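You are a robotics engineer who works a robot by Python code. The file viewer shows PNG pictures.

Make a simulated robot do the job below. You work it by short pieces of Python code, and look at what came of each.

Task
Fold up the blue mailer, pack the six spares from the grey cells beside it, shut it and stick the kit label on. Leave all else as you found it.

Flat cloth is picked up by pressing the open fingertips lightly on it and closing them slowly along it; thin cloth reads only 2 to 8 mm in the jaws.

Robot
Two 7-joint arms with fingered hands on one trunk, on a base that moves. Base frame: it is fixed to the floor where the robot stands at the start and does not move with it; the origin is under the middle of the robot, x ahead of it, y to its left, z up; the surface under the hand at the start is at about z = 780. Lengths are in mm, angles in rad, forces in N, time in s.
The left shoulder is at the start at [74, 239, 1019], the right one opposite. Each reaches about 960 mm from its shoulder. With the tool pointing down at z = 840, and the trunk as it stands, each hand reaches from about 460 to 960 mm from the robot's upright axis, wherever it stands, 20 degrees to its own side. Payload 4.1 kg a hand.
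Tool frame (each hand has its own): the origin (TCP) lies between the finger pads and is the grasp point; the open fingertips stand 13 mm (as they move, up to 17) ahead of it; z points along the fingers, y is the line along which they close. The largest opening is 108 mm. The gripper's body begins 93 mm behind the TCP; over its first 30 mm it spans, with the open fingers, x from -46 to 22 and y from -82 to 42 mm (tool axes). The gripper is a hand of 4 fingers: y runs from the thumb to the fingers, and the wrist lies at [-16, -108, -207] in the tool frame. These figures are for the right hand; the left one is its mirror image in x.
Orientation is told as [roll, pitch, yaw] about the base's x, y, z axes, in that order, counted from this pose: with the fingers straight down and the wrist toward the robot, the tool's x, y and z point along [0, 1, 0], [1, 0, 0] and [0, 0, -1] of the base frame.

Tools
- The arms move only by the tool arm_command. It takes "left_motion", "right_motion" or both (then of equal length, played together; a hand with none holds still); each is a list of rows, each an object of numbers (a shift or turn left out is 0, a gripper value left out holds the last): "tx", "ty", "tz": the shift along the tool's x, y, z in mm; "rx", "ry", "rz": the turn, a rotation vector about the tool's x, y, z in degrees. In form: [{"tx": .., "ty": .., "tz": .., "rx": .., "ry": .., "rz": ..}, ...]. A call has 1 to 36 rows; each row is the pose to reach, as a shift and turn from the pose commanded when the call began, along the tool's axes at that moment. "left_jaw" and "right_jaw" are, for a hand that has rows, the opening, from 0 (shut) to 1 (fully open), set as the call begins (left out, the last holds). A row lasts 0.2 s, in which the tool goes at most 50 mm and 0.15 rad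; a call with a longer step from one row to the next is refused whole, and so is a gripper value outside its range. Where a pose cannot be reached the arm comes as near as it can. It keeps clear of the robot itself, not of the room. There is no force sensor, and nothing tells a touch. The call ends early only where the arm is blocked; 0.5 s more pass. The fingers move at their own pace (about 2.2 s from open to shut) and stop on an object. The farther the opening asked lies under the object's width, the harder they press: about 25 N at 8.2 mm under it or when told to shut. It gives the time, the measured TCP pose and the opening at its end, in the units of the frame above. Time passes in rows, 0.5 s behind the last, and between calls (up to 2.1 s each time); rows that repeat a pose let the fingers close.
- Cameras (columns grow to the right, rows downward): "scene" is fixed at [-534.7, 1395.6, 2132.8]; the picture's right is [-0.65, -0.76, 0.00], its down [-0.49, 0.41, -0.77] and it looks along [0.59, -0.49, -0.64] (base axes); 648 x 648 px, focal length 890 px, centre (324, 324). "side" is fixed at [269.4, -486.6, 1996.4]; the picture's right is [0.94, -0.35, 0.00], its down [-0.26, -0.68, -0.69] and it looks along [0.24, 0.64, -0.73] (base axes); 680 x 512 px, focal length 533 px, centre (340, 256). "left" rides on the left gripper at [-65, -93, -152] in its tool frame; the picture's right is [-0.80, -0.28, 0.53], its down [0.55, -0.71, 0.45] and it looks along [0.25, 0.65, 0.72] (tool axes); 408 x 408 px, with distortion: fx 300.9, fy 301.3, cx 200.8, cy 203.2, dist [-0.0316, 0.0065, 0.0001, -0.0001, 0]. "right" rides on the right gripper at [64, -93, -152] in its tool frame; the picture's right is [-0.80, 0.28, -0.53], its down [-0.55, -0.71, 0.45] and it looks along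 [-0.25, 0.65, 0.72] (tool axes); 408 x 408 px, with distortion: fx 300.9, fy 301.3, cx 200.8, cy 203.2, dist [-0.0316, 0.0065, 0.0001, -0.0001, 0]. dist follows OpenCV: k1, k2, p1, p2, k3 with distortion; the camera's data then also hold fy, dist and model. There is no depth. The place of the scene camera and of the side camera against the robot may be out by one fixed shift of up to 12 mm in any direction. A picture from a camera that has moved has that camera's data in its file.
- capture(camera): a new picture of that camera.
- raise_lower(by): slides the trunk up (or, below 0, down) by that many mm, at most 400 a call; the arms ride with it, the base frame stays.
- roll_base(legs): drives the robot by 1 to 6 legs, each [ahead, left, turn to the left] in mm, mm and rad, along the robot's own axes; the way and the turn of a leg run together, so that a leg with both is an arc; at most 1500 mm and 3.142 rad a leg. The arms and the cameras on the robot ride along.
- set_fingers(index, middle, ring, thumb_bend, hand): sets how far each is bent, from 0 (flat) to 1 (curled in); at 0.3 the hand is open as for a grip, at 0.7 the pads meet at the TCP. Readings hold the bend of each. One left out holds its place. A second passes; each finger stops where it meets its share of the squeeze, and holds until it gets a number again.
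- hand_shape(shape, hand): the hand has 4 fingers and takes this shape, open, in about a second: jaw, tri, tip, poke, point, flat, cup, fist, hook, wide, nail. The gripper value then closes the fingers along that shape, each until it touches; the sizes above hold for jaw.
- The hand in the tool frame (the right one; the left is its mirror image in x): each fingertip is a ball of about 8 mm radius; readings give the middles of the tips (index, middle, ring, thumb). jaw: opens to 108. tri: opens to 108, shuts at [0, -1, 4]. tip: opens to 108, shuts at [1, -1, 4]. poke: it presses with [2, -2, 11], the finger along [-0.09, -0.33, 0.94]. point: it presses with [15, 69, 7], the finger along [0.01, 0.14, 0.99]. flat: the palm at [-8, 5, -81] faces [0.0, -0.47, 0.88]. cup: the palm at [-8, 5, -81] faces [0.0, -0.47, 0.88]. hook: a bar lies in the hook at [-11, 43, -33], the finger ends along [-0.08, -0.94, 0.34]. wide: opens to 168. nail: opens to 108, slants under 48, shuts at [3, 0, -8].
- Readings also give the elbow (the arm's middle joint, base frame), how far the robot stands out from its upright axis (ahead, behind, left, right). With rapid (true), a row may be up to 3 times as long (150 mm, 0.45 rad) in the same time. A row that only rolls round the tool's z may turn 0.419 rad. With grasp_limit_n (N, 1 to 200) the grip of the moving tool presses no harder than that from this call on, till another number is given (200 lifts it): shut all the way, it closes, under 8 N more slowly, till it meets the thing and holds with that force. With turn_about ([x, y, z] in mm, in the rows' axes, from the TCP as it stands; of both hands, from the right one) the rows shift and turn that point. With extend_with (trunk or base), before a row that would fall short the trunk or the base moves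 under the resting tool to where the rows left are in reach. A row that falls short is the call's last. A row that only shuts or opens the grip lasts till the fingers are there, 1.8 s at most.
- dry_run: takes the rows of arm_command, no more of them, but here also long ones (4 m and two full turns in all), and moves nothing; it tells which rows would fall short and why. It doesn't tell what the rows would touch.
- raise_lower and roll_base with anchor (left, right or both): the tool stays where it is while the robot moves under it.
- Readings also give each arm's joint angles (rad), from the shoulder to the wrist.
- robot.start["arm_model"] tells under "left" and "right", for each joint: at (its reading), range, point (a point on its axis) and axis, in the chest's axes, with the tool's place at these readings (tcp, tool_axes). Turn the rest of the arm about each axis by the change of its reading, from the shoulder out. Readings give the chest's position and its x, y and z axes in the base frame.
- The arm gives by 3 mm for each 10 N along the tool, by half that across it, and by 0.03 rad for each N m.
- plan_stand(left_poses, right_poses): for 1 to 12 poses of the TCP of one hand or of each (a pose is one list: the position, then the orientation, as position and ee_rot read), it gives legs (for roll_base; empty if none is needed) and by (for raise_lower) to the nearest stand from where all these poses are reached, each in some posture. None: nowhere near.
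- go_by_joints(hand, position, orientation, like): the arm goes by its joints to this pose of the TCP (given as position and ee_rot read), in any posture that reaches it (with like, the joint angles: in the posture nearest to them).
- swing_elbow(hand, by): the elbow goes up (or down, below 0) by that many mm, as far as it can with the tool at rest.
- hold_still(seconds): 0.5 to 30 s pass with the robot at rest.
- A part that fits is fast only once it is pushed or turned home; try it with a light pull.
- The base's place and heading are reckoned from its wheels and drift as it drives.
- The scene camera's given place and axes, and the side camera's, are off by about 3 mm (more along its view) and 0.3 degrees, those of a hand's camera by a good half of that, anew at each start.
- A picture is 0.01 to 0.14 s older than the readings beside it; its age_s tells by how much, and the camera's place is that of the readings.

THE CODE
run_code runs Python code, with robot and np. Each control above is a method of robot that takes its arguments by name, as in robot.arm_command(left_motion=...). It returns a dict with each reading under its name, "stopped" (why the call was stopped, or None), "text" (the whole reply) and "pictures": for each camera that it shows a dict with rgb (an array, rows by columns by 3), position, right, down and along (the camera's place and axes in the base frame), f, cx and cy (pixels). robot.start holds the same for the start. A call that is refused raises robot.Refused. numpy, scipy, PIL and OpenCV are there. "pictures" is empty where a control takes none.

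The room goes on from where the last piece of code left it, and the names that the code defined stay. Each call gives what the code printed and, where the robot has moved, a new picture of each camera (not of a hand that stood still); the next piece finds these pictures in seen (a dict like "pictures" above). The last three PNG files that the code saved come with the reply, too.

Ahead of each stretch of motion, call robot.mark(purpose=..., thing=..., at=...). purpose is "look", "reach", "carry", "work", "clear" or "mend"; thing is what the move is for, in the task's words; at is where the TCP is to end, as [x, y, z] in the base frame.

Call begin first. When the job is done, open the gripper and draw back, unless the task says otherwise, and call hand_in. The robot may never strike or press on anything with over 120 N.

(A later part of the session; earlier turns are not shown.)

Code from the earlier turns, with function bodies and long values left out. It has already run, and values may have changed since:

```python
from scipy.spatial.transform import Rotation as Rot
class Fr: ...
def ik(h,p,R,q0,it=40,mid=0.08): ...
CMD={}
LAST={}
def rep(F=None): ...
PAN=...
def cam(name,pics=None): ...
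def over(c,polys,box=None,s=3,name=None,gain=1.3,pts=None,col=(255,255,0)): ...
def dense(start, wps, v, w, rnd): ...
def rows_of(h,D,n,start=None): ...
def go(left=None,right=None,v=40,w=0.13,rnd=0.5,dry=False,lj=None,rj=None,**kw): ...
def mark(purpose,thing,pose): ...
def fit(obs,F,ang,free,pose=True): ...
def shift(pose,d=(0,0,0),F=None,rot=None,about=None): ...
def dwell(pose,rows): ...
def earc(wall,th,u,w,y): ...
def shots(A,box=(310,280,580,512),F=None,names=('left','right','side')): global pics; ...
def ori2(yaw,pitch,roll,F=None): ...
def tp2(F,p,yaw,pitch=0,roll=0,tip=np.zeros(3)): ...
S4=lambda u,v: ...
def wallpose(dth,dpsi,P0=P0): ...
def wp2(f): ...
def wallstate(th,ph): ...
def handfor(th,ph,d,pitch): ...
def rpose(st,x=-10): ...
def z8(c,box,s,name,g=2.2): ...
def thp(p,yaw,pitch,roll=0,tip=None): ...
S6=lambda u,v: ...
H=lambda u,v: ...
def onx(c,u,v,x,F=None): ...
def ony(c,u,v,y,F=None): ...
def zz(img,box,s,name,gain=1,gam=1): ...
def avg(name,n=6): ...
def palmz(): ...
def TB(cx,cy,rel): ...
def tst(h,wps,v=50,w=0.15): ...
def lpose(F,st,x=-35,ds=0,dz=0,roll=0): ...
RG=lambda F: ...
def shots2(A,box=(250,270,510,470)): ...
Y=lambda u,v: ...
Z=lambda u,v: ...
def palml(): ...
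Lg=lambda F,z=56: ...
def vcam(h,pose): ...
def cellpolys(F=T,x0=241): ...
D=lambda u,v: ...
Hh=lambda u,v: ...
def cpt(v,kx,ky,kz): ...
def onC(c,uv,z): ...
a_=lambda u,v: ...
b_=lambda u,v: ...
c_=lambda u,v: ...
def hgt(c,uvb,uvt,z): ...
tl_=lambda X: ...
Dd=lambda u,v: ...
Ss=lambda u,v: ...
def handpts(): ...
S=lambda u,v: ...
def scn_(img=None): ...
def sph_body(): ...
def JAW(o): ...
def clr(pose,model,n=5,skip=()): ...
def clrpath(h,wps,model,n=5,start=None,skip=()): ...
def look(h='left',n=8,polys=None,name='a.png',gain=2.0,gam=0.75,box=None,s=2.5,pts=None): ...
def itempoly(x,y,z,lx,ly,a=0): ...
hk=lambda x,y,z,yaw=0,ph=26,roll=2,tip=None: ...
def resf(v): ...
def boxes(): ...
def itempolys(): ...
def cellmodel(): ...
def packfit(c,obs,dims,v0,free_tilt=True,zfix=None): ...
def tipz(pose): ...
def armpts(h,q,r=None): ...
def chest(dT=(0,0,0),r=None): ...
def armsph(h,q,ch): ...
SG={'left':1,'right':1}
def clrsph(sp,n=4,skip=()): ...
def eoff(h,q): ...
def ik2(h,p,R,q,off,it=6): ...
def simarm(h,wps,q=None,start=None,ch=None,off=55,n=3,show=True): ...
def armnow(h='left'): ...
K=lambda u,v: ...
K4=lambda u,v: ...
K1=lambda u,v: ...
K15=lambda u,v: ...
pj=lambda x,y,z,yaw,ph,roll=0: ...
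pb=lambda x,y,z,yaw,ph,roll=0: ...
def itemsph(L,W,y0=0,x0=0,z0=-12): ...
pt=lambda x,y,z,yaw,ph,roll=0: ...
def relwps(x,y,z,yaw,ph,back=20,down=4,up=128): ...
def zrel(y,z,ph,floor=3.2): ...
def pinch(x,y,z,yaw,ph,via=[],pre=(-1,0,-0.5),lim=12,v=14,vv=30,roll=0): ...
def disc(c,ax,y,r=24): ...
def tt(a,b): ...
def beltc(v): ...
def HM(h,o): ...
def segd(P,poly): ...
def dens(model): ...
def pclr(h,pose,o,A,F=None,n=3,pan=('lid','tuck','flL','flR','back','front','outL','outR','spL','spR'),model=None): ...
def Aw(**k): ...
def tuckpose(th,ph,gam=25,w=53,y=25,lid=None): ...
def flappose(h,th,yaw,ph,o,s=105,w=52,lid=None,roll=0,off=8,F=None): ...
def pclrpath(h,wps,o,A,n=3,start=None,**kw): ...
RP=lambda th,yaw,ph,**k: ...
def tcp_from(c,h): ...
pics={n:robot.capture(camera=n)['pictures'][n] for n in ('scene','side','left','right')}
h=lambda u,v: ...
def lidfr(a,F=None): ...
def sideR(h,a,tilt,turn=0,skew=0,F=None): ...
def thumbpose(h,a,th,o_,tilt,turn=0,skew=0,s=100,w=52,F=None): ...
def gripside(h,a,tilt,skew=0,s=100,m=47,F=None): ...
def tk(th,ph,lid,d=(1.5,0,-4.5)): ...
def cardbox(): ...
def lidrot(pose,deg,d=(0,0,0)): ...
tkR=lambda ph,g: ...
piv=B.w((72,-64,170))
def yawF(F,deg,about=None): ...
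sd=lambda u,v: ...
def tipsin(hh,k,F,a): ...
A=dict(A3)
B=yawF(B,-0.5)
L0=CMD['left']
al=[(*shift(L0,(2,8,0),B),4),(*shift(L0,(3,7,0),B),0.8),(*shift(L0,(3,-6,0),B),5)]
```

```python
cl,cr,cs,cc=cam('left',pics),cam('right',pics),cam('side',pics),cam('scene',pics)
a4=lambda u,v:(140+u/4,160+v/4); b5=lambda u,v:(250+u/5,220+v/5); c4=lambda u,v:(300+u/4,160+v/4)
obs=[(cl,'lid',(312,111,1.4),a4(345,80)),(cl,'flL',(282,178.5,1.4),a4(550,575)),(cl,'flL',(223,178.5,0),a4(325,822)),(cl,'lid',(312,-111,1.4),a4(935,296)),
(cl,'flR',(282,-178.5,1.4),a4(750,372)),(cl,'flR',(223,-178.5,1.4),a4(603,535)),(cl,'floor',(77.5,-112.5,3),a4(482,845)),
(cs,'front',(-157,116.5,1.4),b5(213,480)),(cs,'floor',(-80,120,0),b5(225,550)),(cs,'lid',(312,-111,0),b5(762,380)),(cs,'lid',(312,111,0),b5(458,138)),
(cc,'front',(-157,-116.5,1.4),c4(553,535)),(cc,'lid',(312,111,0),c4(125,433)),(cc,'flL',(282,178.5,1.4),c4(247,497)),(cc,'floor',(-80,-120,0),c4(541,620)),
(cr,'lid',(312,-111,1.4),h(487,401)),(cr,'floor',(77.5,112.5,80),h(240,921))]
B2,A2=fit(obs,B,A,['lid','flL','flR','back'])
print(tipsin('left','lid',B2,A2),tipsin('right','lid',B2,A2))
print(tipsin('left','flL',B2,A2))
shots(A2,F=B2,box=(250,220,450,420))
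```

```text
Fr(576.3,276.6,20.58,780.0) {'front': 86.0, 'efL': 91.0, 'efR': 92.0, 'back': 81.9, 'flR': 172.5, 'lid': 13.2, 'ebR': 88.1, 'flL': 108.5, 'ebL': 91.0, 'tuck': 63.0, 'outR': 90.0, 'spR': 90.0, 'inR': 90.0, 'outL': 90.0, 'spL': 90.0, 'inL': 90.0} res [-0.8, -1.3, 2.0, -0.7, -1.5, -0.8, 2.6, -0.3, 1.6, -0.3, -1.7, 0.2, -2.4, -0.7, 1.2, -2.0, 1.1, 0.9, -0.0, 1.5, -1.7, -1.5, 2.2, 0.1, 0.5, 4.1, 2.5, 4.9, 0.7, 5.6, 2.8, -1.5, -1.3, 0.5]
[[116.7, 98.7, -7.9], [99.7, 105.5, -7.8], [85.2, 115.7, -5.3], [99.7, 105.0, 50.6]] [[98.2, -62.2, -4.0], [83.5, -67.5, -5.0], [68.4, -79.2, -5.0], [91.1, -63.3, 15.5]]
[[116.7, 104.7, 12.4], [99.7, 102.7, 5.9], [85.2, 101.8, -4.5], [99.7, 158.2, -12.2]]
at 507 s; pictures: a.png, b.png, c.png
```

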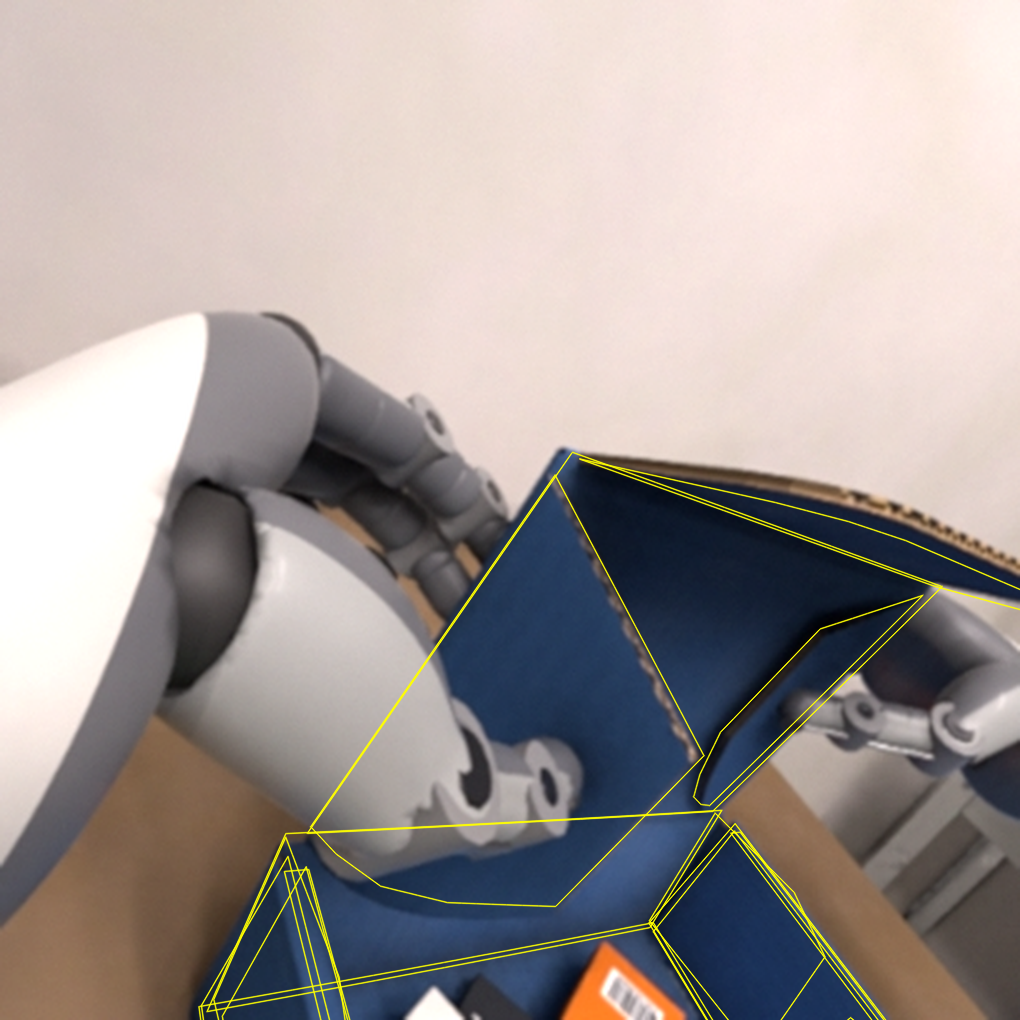

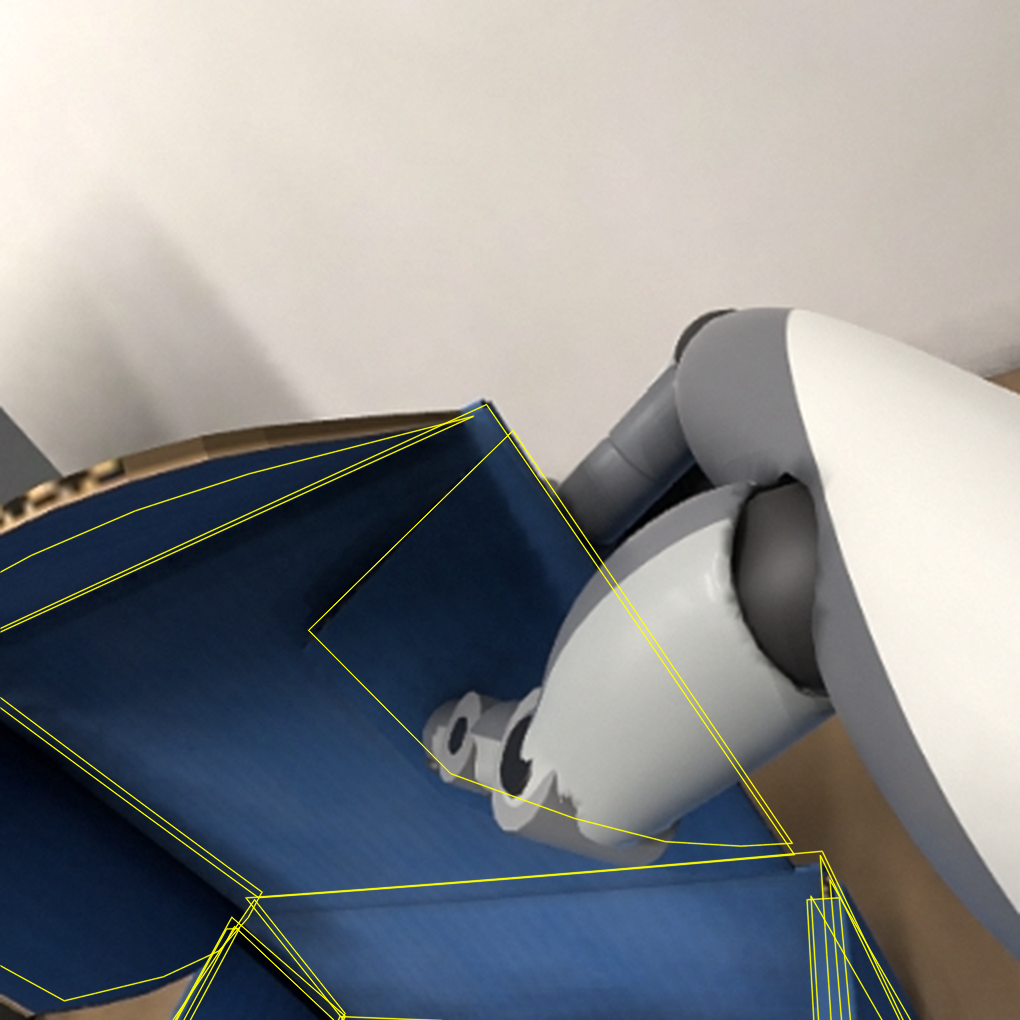

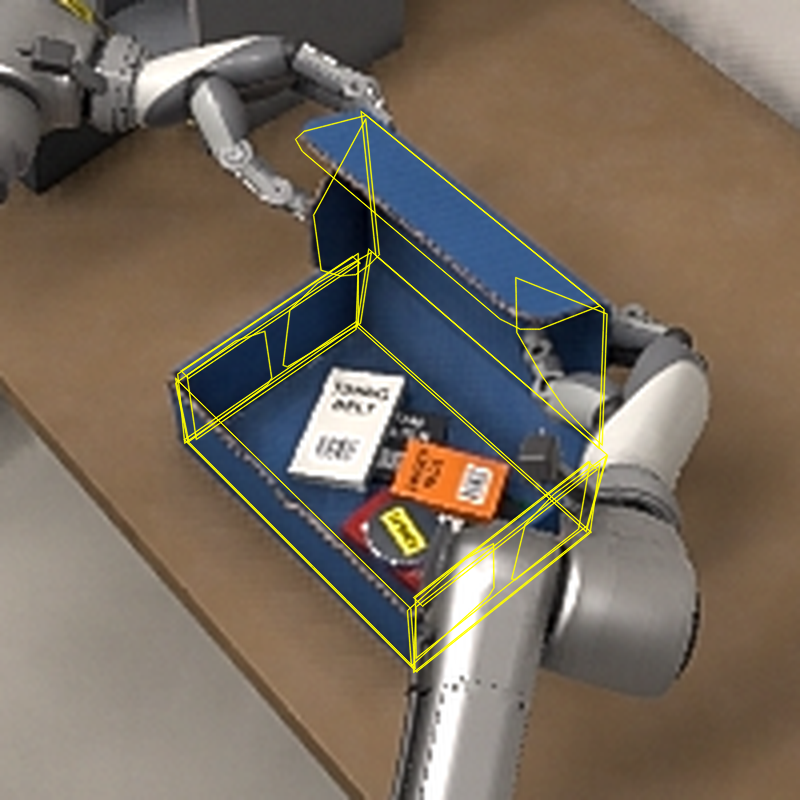

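```python
B=Fr(575.5,276,22.3); A['lid']=8.3; A['back']=86.0; A['flL']=107
print(tipsin('left','lid',B,A),tipsin('right','lid',B,A))
o,u,yv,n=lidfr(A); print(B.l(o),u@B.R,n@B.R)
def relR(h,R):
    Rr=sideR(h,A,20,0,9); return np.degrees(Rot.from_matrix(R@Rr.T).as_rotvec())@B.R
print('left rel',relR('left',CMD['left'][1]),'right rel',relR('right',CMD['right'][1]))
print('piv',B.l(piv), B.l(CMD['right'][0]), B.l(CMD['left'][0]))
G=gripside('left',A,20,9,s=96,m=46); print(B.l(G[0]))
```

```text
[[115.5, 96.3, -15.7], [98.4, 103.1, -16.0], [83.9, 113.3, -14.0], [97.7, 104.3, 42.4]] [[97.3, -64.4, -7.2], [82.7, -69.8, -8.2], [67.5, -81.5, -8.1], [90.0, -64.9, 12.2]]
[84.5756017   0.         79.81627582] [-0.07497873  0.          0.99718513] [-0.99718513  0.         -0.07497873]
left rel [ 0.00120789 -0.76306113  0.18139011] right rel [  0.3069328    3.41323153 -13.10765685]
piv [ 75.00727213 -67.33606977 170.        ] [ 84.80774562 -71.01356978 170.44096076] [ 59.20361033 102.56084013 181.94037722]
[ 76.08130325  65.5        175.44857629]
at 507 s; pictures: none, as the robot has not moved
```

```python
o,u,yv,n=lidfr(A)
GL=gripside('left',A,20,9,s=95,m=46); GL=(GL[0]-n*7,GL[1])
GRr=shift(CMD['right'],rot=(0,0,13),F=B,about=piv); 
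print(B.l(GL[0]),B.l(GRr[0]),relR('right',GRr[1]))
def phi(a): return 180-a['back']-a['lid']
print('phi',phi(A))
for hh,G_ in (('left',GL),('right',GRr)):
    q=simarm(hh,[G_]); prev=G_
    for d in (15,30,40,50,55):
        P=lidrot(G_,d); q=simarm(hh,[P],q=q,start=prev); prev=P
        a=Aw(lid=A['lid']+d)
        print(hh,d,'phi',round(phi(a)),B.l(P[0]).round(),pclr(hh,P,0.0,a,pan=('front','outL','outR','spL','spR','back','tuck')),pclr(hh,P,0.5,a,pan=('front','outL','outR','spL','spR','back','tuck'),n=1))
go(left=[GL]+[lidrot(GL,d) for d in (12,25,37,50)],right=[GRr]+[lidrot(GRr,d) for d in (12,25,37,50)],dry=True);
```

```text
[ 83.13657791  65.5        174.97624225] [ 85.38381762 -68.71468885 170.44096076] [-0.08125148  3.41856821 -0.11152266]
phi 85.7
  q [0.24, 0.24, 0.09, 1.84, 1.11, -0.9, 0.46] a6 [-0.5, -0.57, 0.65] elbow [-465.0, -252.0, 112.0] err 0.0 [(98.5, 'f1', 'wcap'), (99.4, 'wRR', 'wcap'), (103.6, 'lid', 'wcap')]
  q [0.16, 0.21, 0.1, 1.89, 1.29, -0.78, 0.08] a6 [-0.48, -0.41, 0.78] elbow [-500.0, -255.0, 100.0] err 0.0 [(99.0, 'f1', 'wcap'), (100.0, 'wRR', 'wcap'), (103.2, 'disp', 'wcap')]
left 15 phi 71 [ 59.  66. 171.] [(29.7, 'tuck', 'prox'), (63.1, 'back', 'rng'), (71.5, 'spL', 'rng')] [(33.9, 'tuck', 'palm')]
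  q [0.09, 0.19, 0.14, 1.86, 1.6, -0.76, -0.41] a6 [-0.4, -0.13, 0.91] elbow [-526.0, -258.0, 94.0] err 0.0 [(84.7, 'disp', 'wcap'), (87.7, 'label', 'wcap'), (88.9, 'table', 'wcap')]
left 30 phi 56 [ 36.  66. 162.] [(29.7, 'tuck', 'prox'), (58.4, 'spL', 'thm'), (58.8, 'outL', 'thm')] [(33.9, 'tuck', 'palm')]
  q [0.07, 0.18, 0.17, 1.8, 1.83, -0.8, -0.77] a6 [-0.32, 0.1, 0.94] elbow [-535.0, -259.0, 92.0] err 0.0 [(62.0, 'table', 'wcap'), (83.6, 'disp', 'wcap'), (86.4, 'label', 'wcap')]
left 40 phi 46 [ 22.  66. 152.] [(29.7, 'tuck', 'prox'), (42.1, 'spL', 'thm'), (42.6, 'outL', 'thm')] [(33.9, 'tuck', 'palm')]
  q [0.07, 0.17, 0.19, 1.71, 2.04, -0.9, -1.1] a6 [-0.23, 0.3, 0.93] elbow [-537.0, -259.0, 91.0] err 0.0 [(32.7, 'table', 'wcap'), (85.8, 'disp', 'wcap'), (88.3, 'label', 'wcap')]
left 50 phi 36 [ 11.  66. 140.] [(24.1, 'spL', 'thm'), (24.7, 'outL', 'thm'), (29.7, 'tuck', 'prox')] [(16.1, 'spL', 'thm')]
  q [0.07, 0.17, 0.2, 1.66, 2.13, -0.96, -1.26] a6 [-0.18, 0.38, 0.91] elbow [-535.0, -259.0, 92.0] err 0.0 [(18.0, 'table', 'wcap'), (78.8, 'label', 'fore'), (85.7, 'disp', 'fore')]
left 55 phi 31 [  6.  66. 133.] [(14.5, 'spL', 'thm'), (15.3, 'outL', 'thm+'), (29.7, 'tuck', 'prox')] [(6.2, 'spL', 'thm')]
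  q [0.59, 0.16, -0.24, 1.44, 1.31, -0.89, 0.32] a6 [0.44, -0.46, -0.77] elbow [-431.0, -858.0, 166.0] err 0.0 [(102.6, 'lid', 'wcap'), (112.5, 'table', 'fend'), (138.2, 'bR', 'wcap')]
  q [0.5, 0.15, -0.21, 1.51, 1.46, -0.82, -0.03] a6 [0.4, -0.3, -0.87] elbow [-463.0, -858.0, 145.0] err 0.0 [(74.5, 'table', 'fend'), (103.2, 'lid', 'wcap'), (140.7, 'bR', 'fore')]
right 15 phi 71 [ 62. -69. 168.] [(37.3, 'tuck', 'prox'), (58.0, 'back', 'rng'), (65.7, 'spR', 'rng')] [(40.3, 'tuck', 'palm')]
  q [0.43, 0.14, -0.18, 1.49, 1.72, -0.81, -0.48] a6 [0.31, -0.04, -0.95] elbow [-485.0, -857.0, 132.0] err 0.0 [(32.8, 'table', 'fend'), (118.5, 'bR', 'fore'), (120.8, 'bF', 'fore')]
right 30 phi 56 [ 40. -69. 159.] [(37.4, 'tuck', 'prox'), (58.0, 'back', 'rng'), (58.0, 'spR', 'thm')] [(40.3, 'tuck', 'palm')]
  q [0.41, 0.14, -0.15, 1.44, 1.92, -0.87, -0.81] a6 [0.21, 0.16, -0.96] elbow [-492.0, -857.0, 128.0] err 0.0 [(4.5, 'table', 'fend'), (102.9, 'bR', 'fend'), (105.5, 'bF', 'fend')]
right 40 phi 46 [ 27. -69. 150.] [(37.4, 'tuck', 'prox'), (42.3, 'spR', 'thm'), (42.5, 'outR', 'thm')] [(33.8, 'spR', 'thi+')]
  q [0.41, 0.14, -0.14, 1.34, 2.11, -0.97, -1.13] a6 [0.11, 0.34, -0.94] elbow [-492.0, -857.0, 128.0] err 0.0 [(-22.3, 'table', 'fend'), (86.9, 'bR', 'fend'), (88.1, 'bF', 'fend')]
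right 50 phi 36 [ 16. -69. 139.] [(24.9, 'spR', 'thm'), (25.1, 'outR', 'thm'), (37.4, 'tuck', 'prox')] [(17.2, 'spR', 'thm')]
  q [0.42, 0.14, -0.13, 1.27, 2.19, -1.03, -1.28] a6 [0.05, 0.41, -0.91] elbow [-489.0, -858.0, 130.0] err 0.0 [(-34.3, 'table', 'fore'), (80.8, 'bR', 'fend'), (81.9, 'bF', 'fend')]
right 55 phi 31 [ 11. -69. 132.] [(15.7, 'spR', 'thm'), (16.0, 'outR', 'thm'), (37.4, 'tuck', 'prox')] [(7.6, 'spR', 'thm')]
rows 11 every row is in reach
left fingertips at the last pose, as now bent (base frame): [[573.0, 337.0, 952.0], [583.0, 348.0, 942.0], [590.0, 362.0, 933.0], [552.0, 337.0, 895.0]]
right fingertips at the last pose, as now bent (base frame): [[608.0, 223.0, 922.0], [623.0, 223.0, 914.0], [641.0, 218.0, 907.0], [608.0, 216.0, 902.0]]
at 507 s; pictures: scene, side
```

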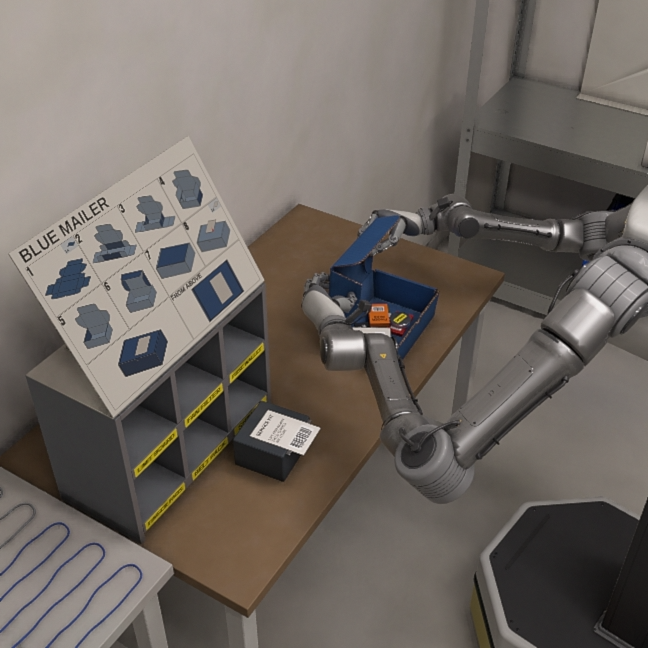

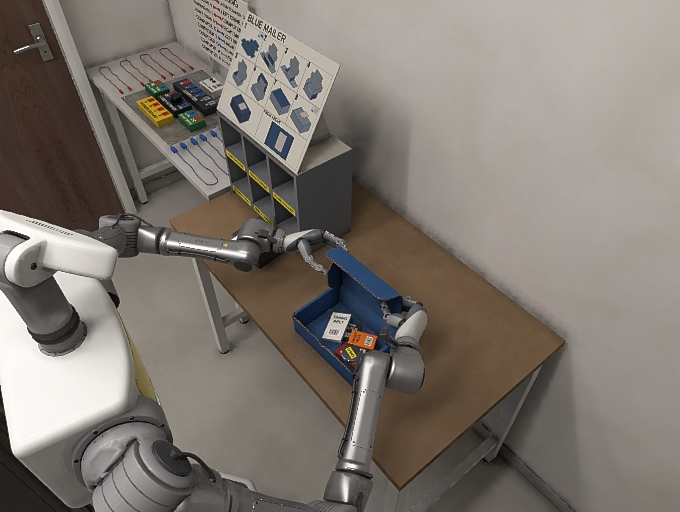

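```python
print(SG)
ch=chest(); P_=[]
for hh in ('left','right'):
    sp,a6,pts=armsph(hh,np.array(LAST['r'][hh+'_joint angles']),ch); print(hh,'a6',(a6@B.R).round(2),'wrist',B.l(pts[5]).round(),'elbow',B.l(pts[3]).round(),'sh',B.l(pts[1]).round())
    P_+=[s[1] for s in sp]
over(cam('side',pics),None,(100,180,480,512),3,'a.png',pts=P_)
over(cam('scene',pics),None,(280,150,648,520),3,'b.png',pts=P_);
```

```text
{'left': 1, 'right': 1}
left a6 [-0.79 -0.6  -0.12] wrist [-51. 310. 217.] elbow [-322.  517.  246.] sh [-490.  250.  465.]
right a6 [ 0.59 -0.77 -0.23] wrist [ -66. -248.  213.] elbow [-386. -365.  175.] sh [-587. -217.  467.]
at 507 s; pictures: a.png, b.png
```

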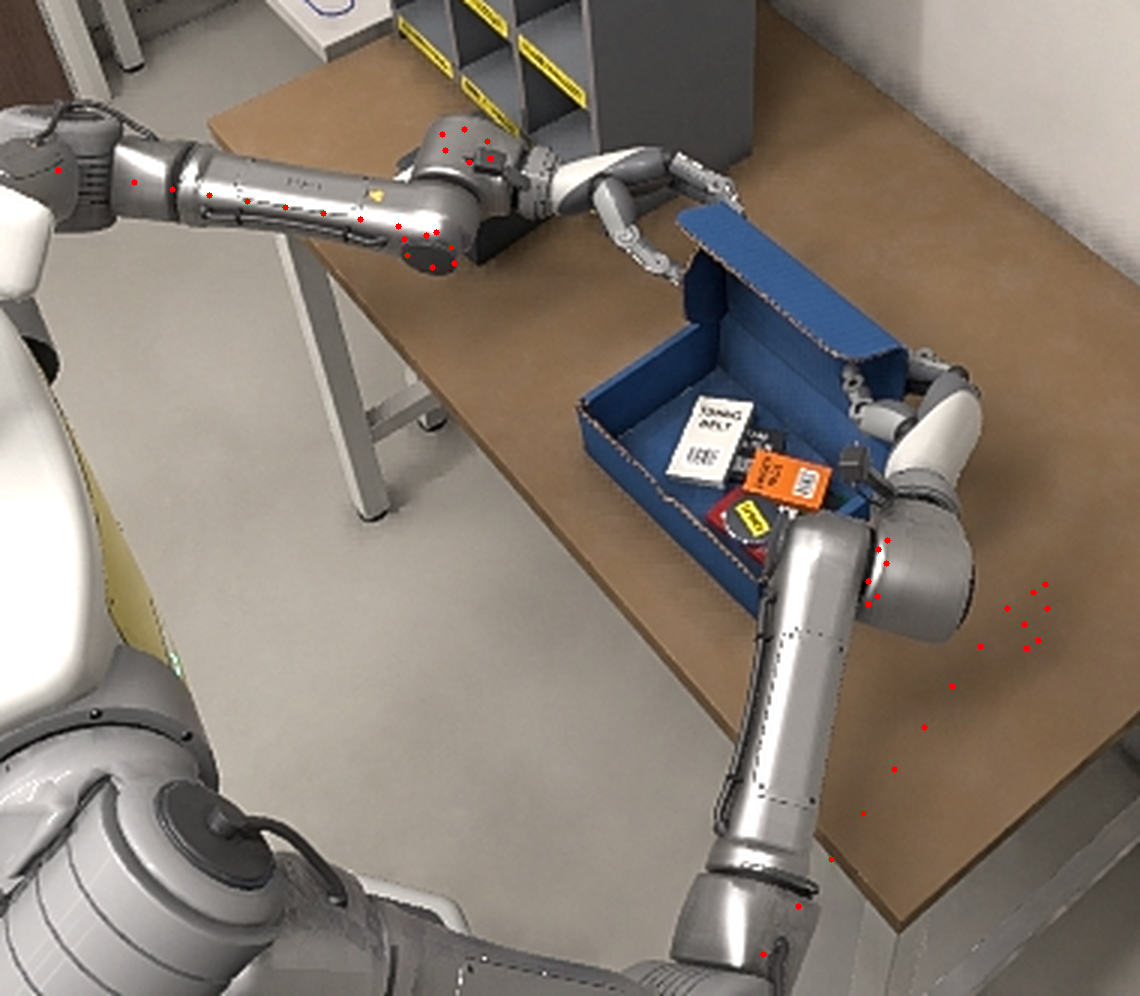

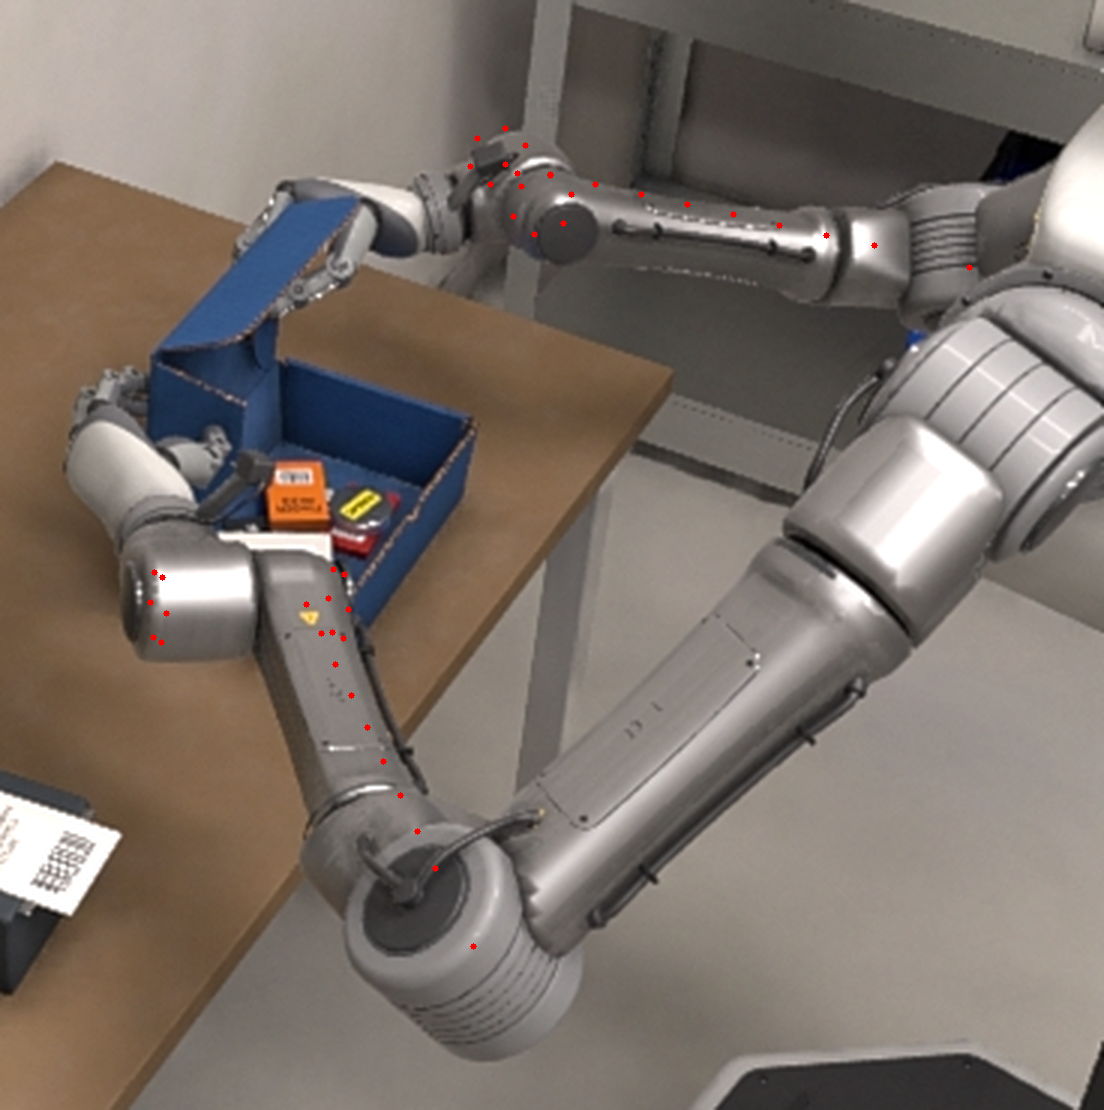

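```python
SG['right']=-1
for hh in ('left','right'): print(hh,eoff(hh,np.array(LAST['r'][hh+'_joint angles'])))
for hh,G_ in (('left',GL),('right',GRr)):
  for off in (55,eoff(hh,np.array(LAST['r'][hh+'_joint angles']))):
    print(hh,off)
    q=simarm(hh,[G_],off=off); prev=G_
    for d in (20,35,45,50):
        P=lidrot(G_,d); q=simarm(hh,[P],q=q,start=prev,off=off); prev=P
```

```text
left 241.92747278214227
right 135.4213131926922
left 55
  q [0.24, 0.24, 0.09, 1.84, 1.11, -0.9, 0.46] a6 [-0.5, -0.57, 0.65] elbow [-465.0, -252.0, 112.0] err 0.0 [(98.5, 'f1', 'wcap'), (99.4, 'wRR', 'wcap'), (103.6, 'lid', 'wcap')]
  q [0.13, 0.21, 0.11, 1.89, 1.38, -0.76, -0.07] a6 [-0.46, -0.33, 0.82] elbow [-510.0, -255.0, 98.0] err 0.0 [(95.5, 'disp', 'wcap'), (99.0, 'f1', 'wcap'), (99.7, 'label', 'wcap')]
  q [0.08, 0.18, 0.15, 1.84, 1.71, -0.77, -0.59] a6 [-0.36, -0.01, 0.93] elbow [-531.0, -258.0, 92.0] err 0.0 [(76.4, 'table', 'wcap'), (83.6, 'disp', 'wcap'), (86.2, 'label', 'wcap')]
  q [0.07, 0.17, 0.18, 1.76, 1.94, -0.85, -0.94] a6 [-0.27, 0.2, 0.94] elbow [-537.0, -259.0, 91.0] err 0.0 [(47.2, 'table', 'wcap'), (83.6, 'disp', 'wcap'), (86.3, 'label', 'wcap')]
  q [0.07, 0.17, 0.19, 1.71, 2.04, -0.9, -1.1] a6 [-0.23, 0.3, 0.93] elbow [-537.0, -259.0, 91.0] err 0.0 [(32.7, 'table', 'wcap'), (89.8, 'disp', 'wcap'), (92.6, 'label', 'wcap')]
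left 241.92747278214227
  q [0.38, 0.88, -0.74, 1.75, 0.4, -0.02, 1.68] a6 [-0.7, -0.53, -0.48] elbow [-414.0, -75.0, 236.0] err 0.0 [(99.7, 'f1', 'wcap'), (100.8, 'wRR', 'wcap'), (101.4, 'lid', 'wcap')]
  q [0.33, 0.92, -0.72, 1.9, 1.46, 0.18, 0.34] a6 [-0.65, -0.54, 0.53] elbow [-431.0, -59.0, 242.0] err 0.0 [(94.1, 'bL', 'fend'), (94.9, 'bF', 'fend'), (96.1, 'disp', 'wcap')]
  q [0.36, 0.94, -0.93, 1.84, 1.13, 0.52, 0.42] a6 [-0.77, -0.58, 0.26] elbow [-427.0, -58.0, 245.0] err 0.0 [(78.8, 'table', 'wcap'), (82.4, 'label', 'wcap'), (83.4, 'disp', 'wcap')]
  q [0.5, 0.99, -1.21, 1.78, 1.17, 0.82, 0.28] a6 [-0.81, -0.53, 0.24] elbow [-393.0, -60.0, 274.0] err 0.0 [(52.1, 'table', 'wcap'), (77.8, 'label', 'wcap'), (78.6, 'disp', 'wcap')]
  q [0.49, 0.96, -1.24, 1.73, 1.09, 0.9, 0.26] a6 [-0.83, -0.52, 0.19] elbow [-394.0, -66.0, 265.0] err 0.0 [(39.1, 'table', 'wcap'), (77.4, 'label', 'wcap'), (77.7, 'disp', 'wcap')]
right 55
  q [0.59, 0.16, -0.24, 1.44, 1.31, -0.89, 0.32] a6 [-0.44, 0.46, 0.77] elbow [-431.0, -858.0, 166.0] err 0.0 [(104.5, 'lid', 'wcap'), (143.8, 'bR', 'wcap'), (144.7, 'bF', 'fore')]
  q [0.47, 0.15, -0.2, 1.51, 1.54, -0.81, -0.17] a6 [-0.38, 0.22, 0.9] elbow [-471.0, -858.0, 140.0] err 0.0 [(104.9, 'lid', 'wcap'), (118.5, 'table', 'wcap'), (129.6, 'bR', 'wcap')]
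  q [0.42, 0.14, -0.16, 1.47, 1.82, -0.84, -0.65] a6 [-0.26, -0.06, 0.96] elbow [-489.0, -857.0, 130.0] err 0.0 [(81.6, 'table', 'wcap'), (112.7, 'bR', 'wcap'), (114.1, 'bF', 'wcap')]
  q [0.41, 0.14, -0.14, 1.39, 2.02, -0.91, -0.97] a6 [-0.16, -0.25, 0.95] elbow [-493.0, -857.0, 128.0] err 0.0 [(52.6, 'table', 'wcap'), (107.0, 'bR', 'wcap'), (108.0, 'bF', 'wcap')]
  q [0.41, 0.14, -0.14, 1.34, 2.11, -0.97, -1.13] a6 [-0.11, -0.33, 0.94] elbow [-492.0, -857.0, 128.0] err 0.0 [(37.6, 'table', 'wcap'), (105.4, 'bR', 'wcap'), (106.4, 'bF', 'wcap')]
right 135.4213131926922
  q [0.7, 0.41, -0.6, 1.45, 1.58, -0.57, 0.38] a6 [-0.48, 0.48, 0.73] elbow [-413.0, -938.0, 211.0] err 0.0 [(103.8, 'lid', 'wcap'), (125.0, 'bR', 'fore'), (125.5, 'bF', 'fore')]
  q [0.57, 0.39, -0.51, 1.51, 1.88, -0.52, -0.24] a6 [-0.33, 0.18, 0.93] elbow [-451.0, -938.0, 179.0] err 0.0 [(104.2, 'lid', 'wcap'), (120.0, 'table', 'wcap'), (129.5, 'bR', 'wcap')]
  q [0.53, 0.39, -0.48, 1.42, 2.32, -0.6, -0.88] a6 [-0.06, -0.2, 0.98] elbow [-464.0, -939.0, 171.0] err 0.0 [(82.5, 'table', 'wcap'), (111.1, 'bR', 'wcap'), (112.2, 'bF', 'wcap')]
  q [0.53, 0.39, -0.5, 1.31, 2.59, -0.72, -1.28] a6 [0.11, -0.4, 0.91] elbow [-464.0, -939.0, 171.0] err 0.0 [(50.5, 'table', 'wcap'), (105.4, 'bR', 'wcap'), (106.2, 'bF', 'wcap')]
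  q [0.55, 0.4, -0.54, 1.24, 2.72, -0.8, -1.46] a6 [0.19, -0.47, 0.86] elbow [-459.0, -939.0, 174.0] err 0.0 [(35.0, 'table', 'wcap'), (104.4, 'bR', 'wcap'), (105.1, 'bF', 'wcap')]
at 507 s; pictures: none, as the robot has not moved
```

```python
def simmin(hh,wps,q=None,start=None,ch=None,n=3):
    ch=ch or chest(); q=np.array(q if q is not None else LAST['r'][hh+'_joint angles']); start=start or CMD[hh]
    D=dense(start,wps,40,0.13,0.4); _,ps=rows_of(hh,D,max(6,int(D[2]*4)),start); best={}; emax=0
    for p,R in ps:
        q,ep,er,mg=ik(hh,ch[0].T@(p-ch[1]),ch[0].T@R,q,it=6,mid=0); emax=max(emax,ep)
        sp,a6,pts=armsph(hh,q,ch)
        for d,k,nm in clrsph(sp,30):
            if k not in best or d<best[k][0]: best[k]=(d,k,nm)
    print('  q',q.round(2).tolist(),'a6',(a6@B.R).round(2).tolist(),'elbow',B.l(pts[3]).round().tolist(),'off',round(eoff(hh,q)),'err',round(emax,1),sorted(best.values())[:n]); return q
for hh,G_ in (('left',GL),('right',GRr)):
    q=simmin(hh,[G_]); prev=G_
    for d in (20,35,50):
        P=lidrot(G_,d); q=simmin(hh,[P],q=q,start=prev); prev=P
S=CMD['left']; mid=((S[0]+GL[0])/2+B.R@np.array([-2,-6,0]),GL[1])
R0=CMD['right']
mark('work','left lid flap of the mailer',GL)
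go(left=[(*mid,12),(*GL,8),dwell(GL,2)],right=[dwell(R0,2.5),(*GRr,),dwell(GRr,1)],w=0.07,lj=0,grasp_limit_n=38)
rep(B); print(tipsin('left','lid',B,A),tipsin('right','lid',B,A))
A['flL']=171
shots(A,box=(250,220,450,420))
```

```text
q [0.35, 0.85, -0.65, 1.81, 0.8, -0.12, 1.27] a6 [-0.79, -0.6, -0.09] elbow [-294.0, 480.0, 228.0] off 221 err 0.0 [(100.6, 'f1', 'wcap'), (102.5, 'wRR', 'wcap'), (103.0, 'lid', 'wcap')]
  q [0.23, 0.77, -0.61, 1.81, 0.61, 0.13, 1.05] a6 [-0.77, -0.62, -0.14] elbow [-336.0, 471.0, 191.0] off 213 err 0.0 [(87.5, 'bF', 'fend'), (88.3, 'bL', 'fend'), (96.0, 'disp', 'wcap')]
  q [0.18, 0.73, -0.65, 1.74, 0.5, 0.38, 0.89] a6 [-0.76, -0.62, -0.19] elbow [-353.0, 464.0, 177.0] off 206 err 0.0 [(71.8, 'table', 'fore'), (79.3, 'bF', 'fore'), (80.7, 'bL', 'fore')]
  q [0.18, 0.69, -0.7, 1.61, 0.39, 0.65, 0.74] a6 [-0.76, -0.6, -0.25] elbow [-357.0, 452.0, 166.0] off 194 err 0.0 [(24.3, 'table', 'fore'), (77.5, 'label', 'wcap'), (78.0, 'bF', 'fore')]
  q [0.77, 0.5, -0.76, 1.45, 1.73, -0.44, 0.36] a6 [-0.43, 0.5, 0.75] elbow [-337.0, -403.0, 240.0] off 160 err 0.0 [(104.5, 'lid', 'wcap'), (124.0, 'bR', 'fore'), (124.5, 'bF', 'fore')]
  q [0.57, 0.39, -0.51, 1.51, 1.88, -0.52, -0.24] a6 [-0.31, 0.2, 0.93] elbow [-387.0, -374.0, 179.0] off 134 err 0.0 [(104.5, 'lid', 'wcap'), (120.0, 'table', 'wcap'), (129.5, 'bR', 'wcap')]
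  q [0.46, 0.26, -0.31, 1.46, 2.01, -0.71, -0.72] a6 [-0.21, -0.09, 0.97] elbow [-413.0, -331.0, 143.0] off 93 err 0.0 [(82.1, 'table', 'wcap'), (112.1, 'bR', 'wcap'), (113.3, 'bF', 'wcap')]
  q [0.41, 0.15, -0.15, 1.34, 2.12, -0.96, -1.13] a6 [-0.13, -0.33, 0.94] elbow [-421.0, -293.0, 129.0] off 57 err 0.0 [(37.5, 'table', 'wcap'), (105.3, 'bR', 'wcap'), (106.3, 'bF', 'wcap')]
t 509.3 stopped None base [-7.5, 71.5, 0.173] chest z 1242.6
Traceback (most recent call last):
  File "code313", line 18, in <module>
    rep(B); print(tipsin('left','lid',B,A),tipsin('right','lid',B,A))
    ~~~^^^
  File "code13", line 15, in rep
    p,R=meas(h); e=p-CMD[h][0]; er=np.degrees(Rot.from_matrix(R@CMD[h][1].T).as_rotvec())
        ~~~~^^^
  File "code13", line 7, in meas
    r=r or LAST['r']; return np.array(r[h+'_position'],float),rpy2R(r[h+'_ee_rot'])
                                                              ~~~~~^^^^^^^^^^^^^^^^
  File "code6", line 4, in rpy2R
    def rpy2R(r): return Rot.from_euler('xyz',r).as_matrix()@R0
                         ~~~~~~~~~~~~~~~~~~~~~~~~~~~~~~~~~~~^~~
ValueError: setting an array element with a sequence. The requested array has an inhomogeneous shape after 2 dimensions. The detected shape was (2, 3) + inhomogeneous part.
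at 509 s; pictures: scene, right, left, side
```

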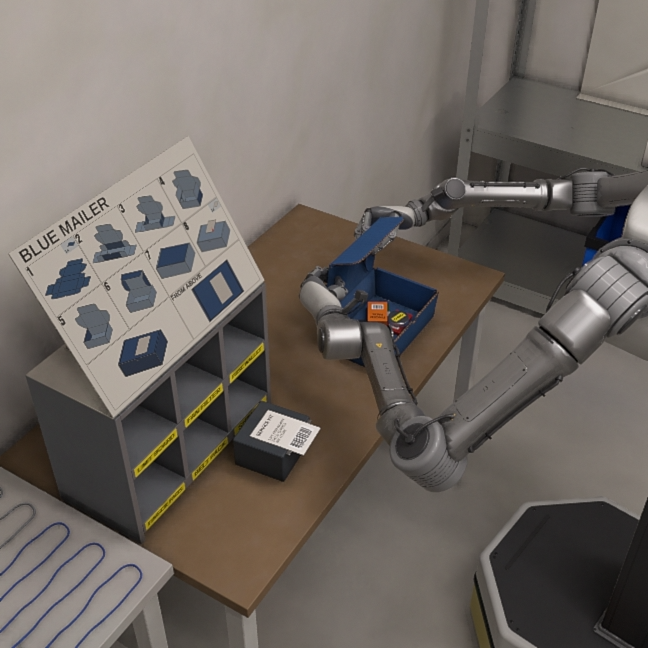

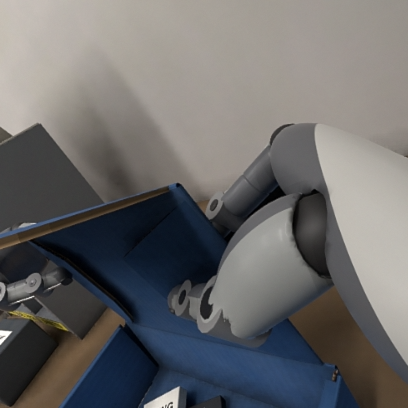

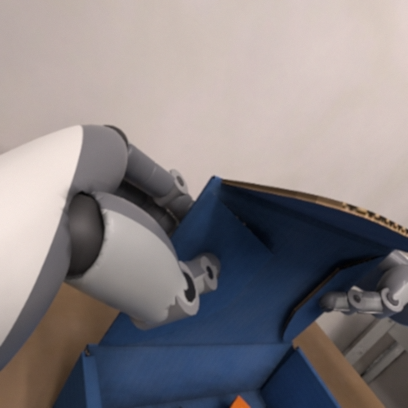

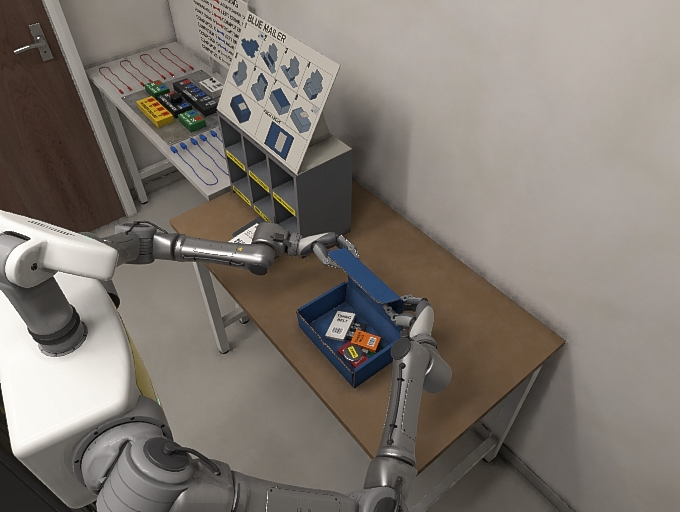

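```python
R0=np.array([[0,1,0],[1,0,0],[0,0,-1.]]).T
rep(B); print(tipsin('left','lid',B,A),tipsin('right','lid',B,A))
A['flL']=171
shots(A,box=(250,220,450,420))
```

```text
t 509.3 stopped None base [-7.5, 71.5, 0.173] chest z 1242.6
left tcp [ 83.4  72.9 178.8] err [0.3 7.4 3.8] [-0.2 -0.1  0.5] gap 17.4 bend [0.67, 0.67, 0.67, 0.66] 
   tips [[95.8, 67.0, 188.3], [99.6, 73.0, 172.1], [101.0, 81.5, 156.7], [80.7, 75.0, 181.8]] 
   q [0.335, 0.862, -0.625, 1.838, 0.791, -0.129, 1.272]
right tcp [ 87.3 -73.4 171.4] err [ 1.9 -4.7  1. ] [-0.   0.3 -0.3] gap 1.5 bend [0.71, 0.72, 0.72, 0.59] 
   tips [[85.5, -67.5, 176.6], [86.6, -74.2, 161.6], [90.5, -84.2, 145.5], [67.2, -71.7, 165.7]] 
   q [0.785, 0.539, -0.798, 1.471, 1.773, -0.408, 0.363]
[[107.3, 67.0, -19.4], [90.9, 73.0, -21.9], [75.5, 81.5, -22.2], [101.9, 75.0, -3.7]] [[96.4, -67.5, -8.1], [81.4, -74.2, -8.2], [65.0, -84.2, -10.8], [87.0, -71.7, 10.9]]
at 509 s; pictures: a.png, b.png, c.png
```

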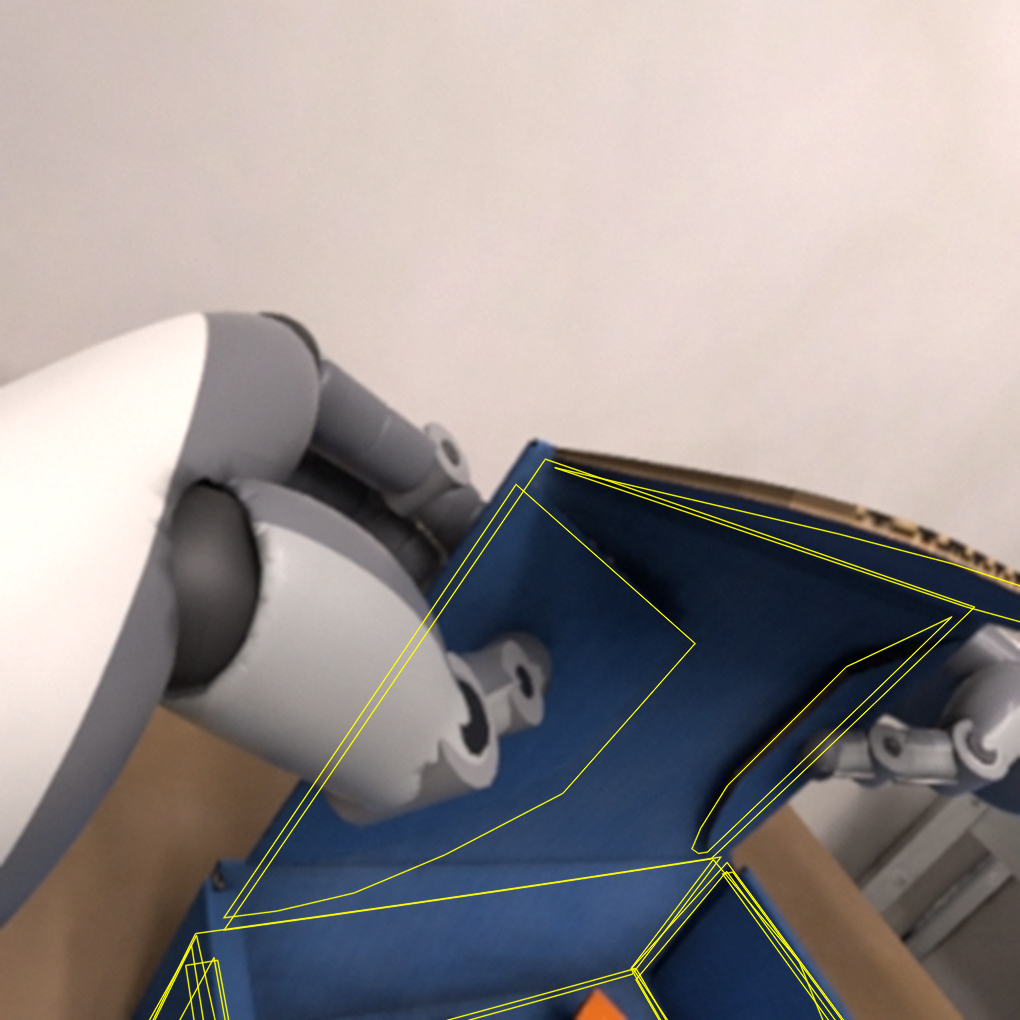

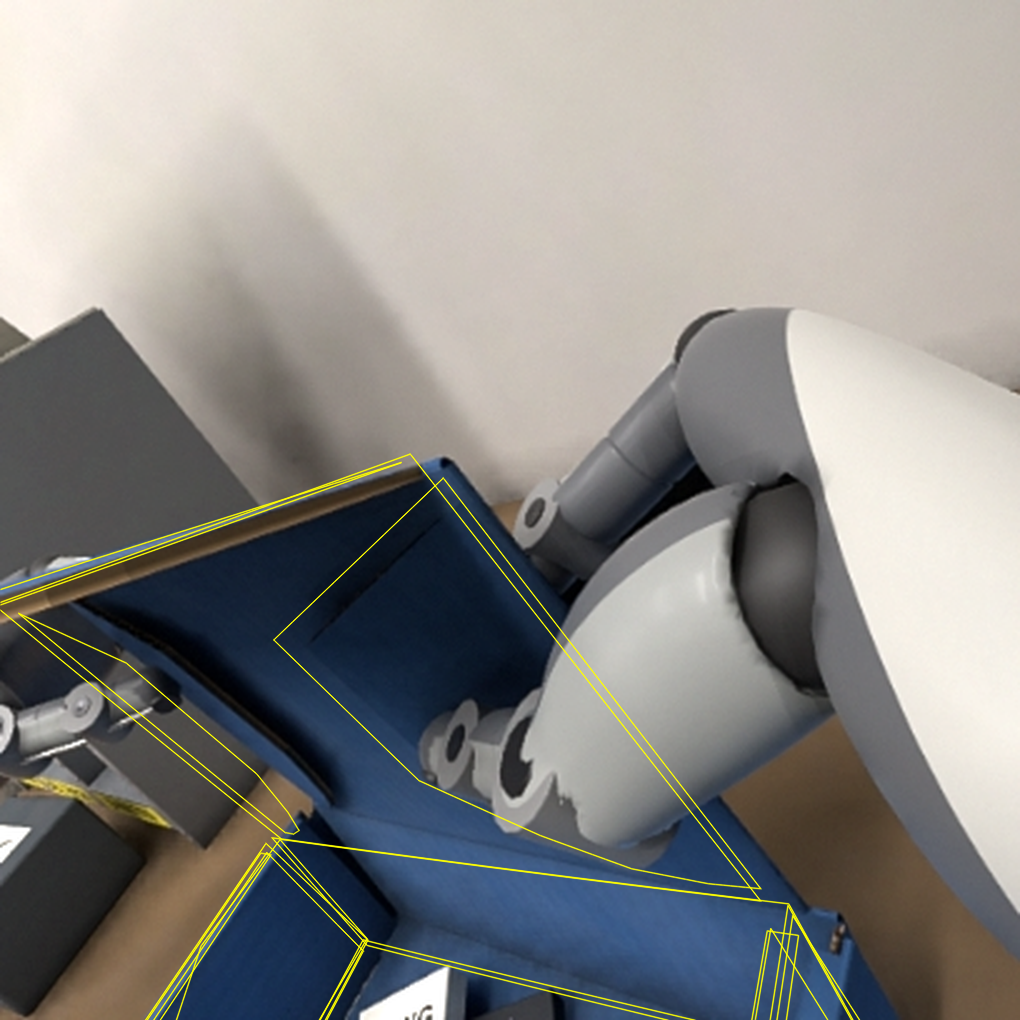

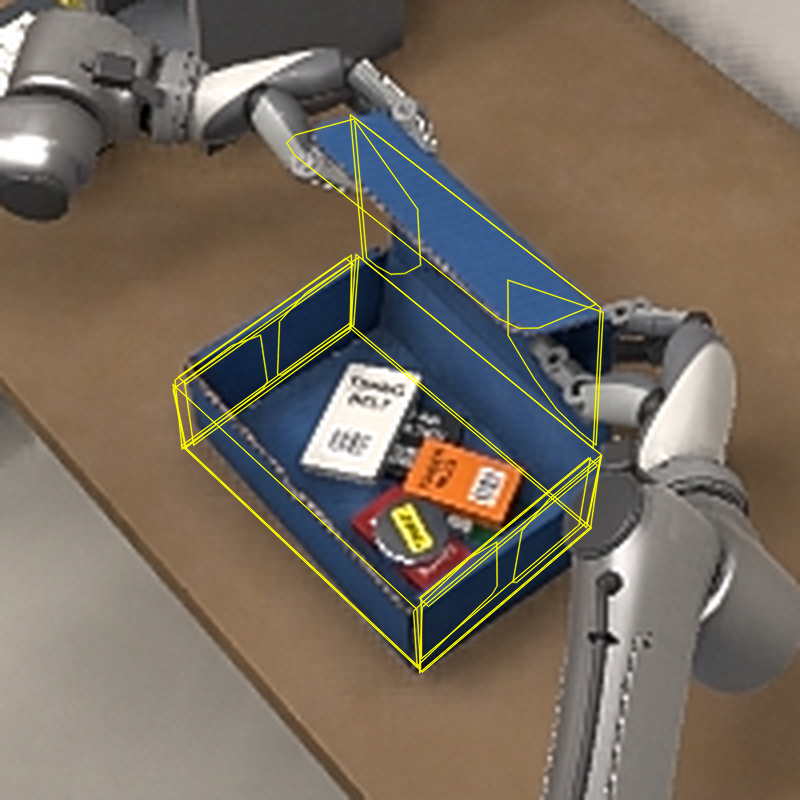

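```python
cl,cr,cs,cc=cam('left',pics),cam('right',pics),cam('side',pics),cam('scene',pics)
s4=lambda u,v:(250+u/4,220+v/4)
obs=[(cl,'lid',(312,111,1.4),h(538,441)),(cl,'back',(156,116.5,1.4),h(221,862)),(cl,'spR',(76,-201,0),h(743,868)),
(cr,'lid',(312,-111,1.4),h(444,458)),(cr,'back',(156,-116.5,1.4),h(838,912)),(cr,'floor',(77.5,112.5,3),h(397,922)),(cr,'floor',(76,112.5,79),h(303,816)),
(cs,'front',(-157,116.5,1.4),s4(187,362)),(cs,'front',(-157,-116.5,1.4),s4(412,608)),(cs,'floor',(-80,-120,0),s4(413,668))]
B2,A2=fit(obs,B,A,['lid'])
print(tipsin('left','lid',B2,A2),tipsin('right','lid',B2,A2))
shots(A2,F=B2,box=(250,220,450,420))
```

```text
Fr(584.9,276.1,17.60,780.0) {'front': 86.0, 'efL': 91.0, 'efR': 92.0, 'back': 86.0, 'flR': 171.0, 'lid': 10.7, 'ebR': 88.1, 'flL': 171.0, 'ebL': 91.0, 'tuck': 63.0, 'outR': 90.0, 'spR': 90.0, 'inR': 90.0, 'outL': 90.0, 'spL': 90.0, 'inL': 90.0} res [0.3, -1.1, -0.0, 1.3, 1.1, -0.1, -0.8, 0.0, -2.3, -0.6, 2.6, -4.3, 1.0, 1.5, 0.9, 2.2, -0.9, -0.5, 1.4, 1.9]
[[108.2, 77.3, -9.0], [91.7, 83.7, -10.4], [76.4, 92.2, -9.3], [103.5, 84.1, 7.4]] [[96.4, -57.5, -8.3], [81.4, -64.1, -8.3], [64.8, -73.8, -11.1], [87.7, -63.2, 10.7]]
at 509 s; pictures: a.png, b.png, c.png
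```

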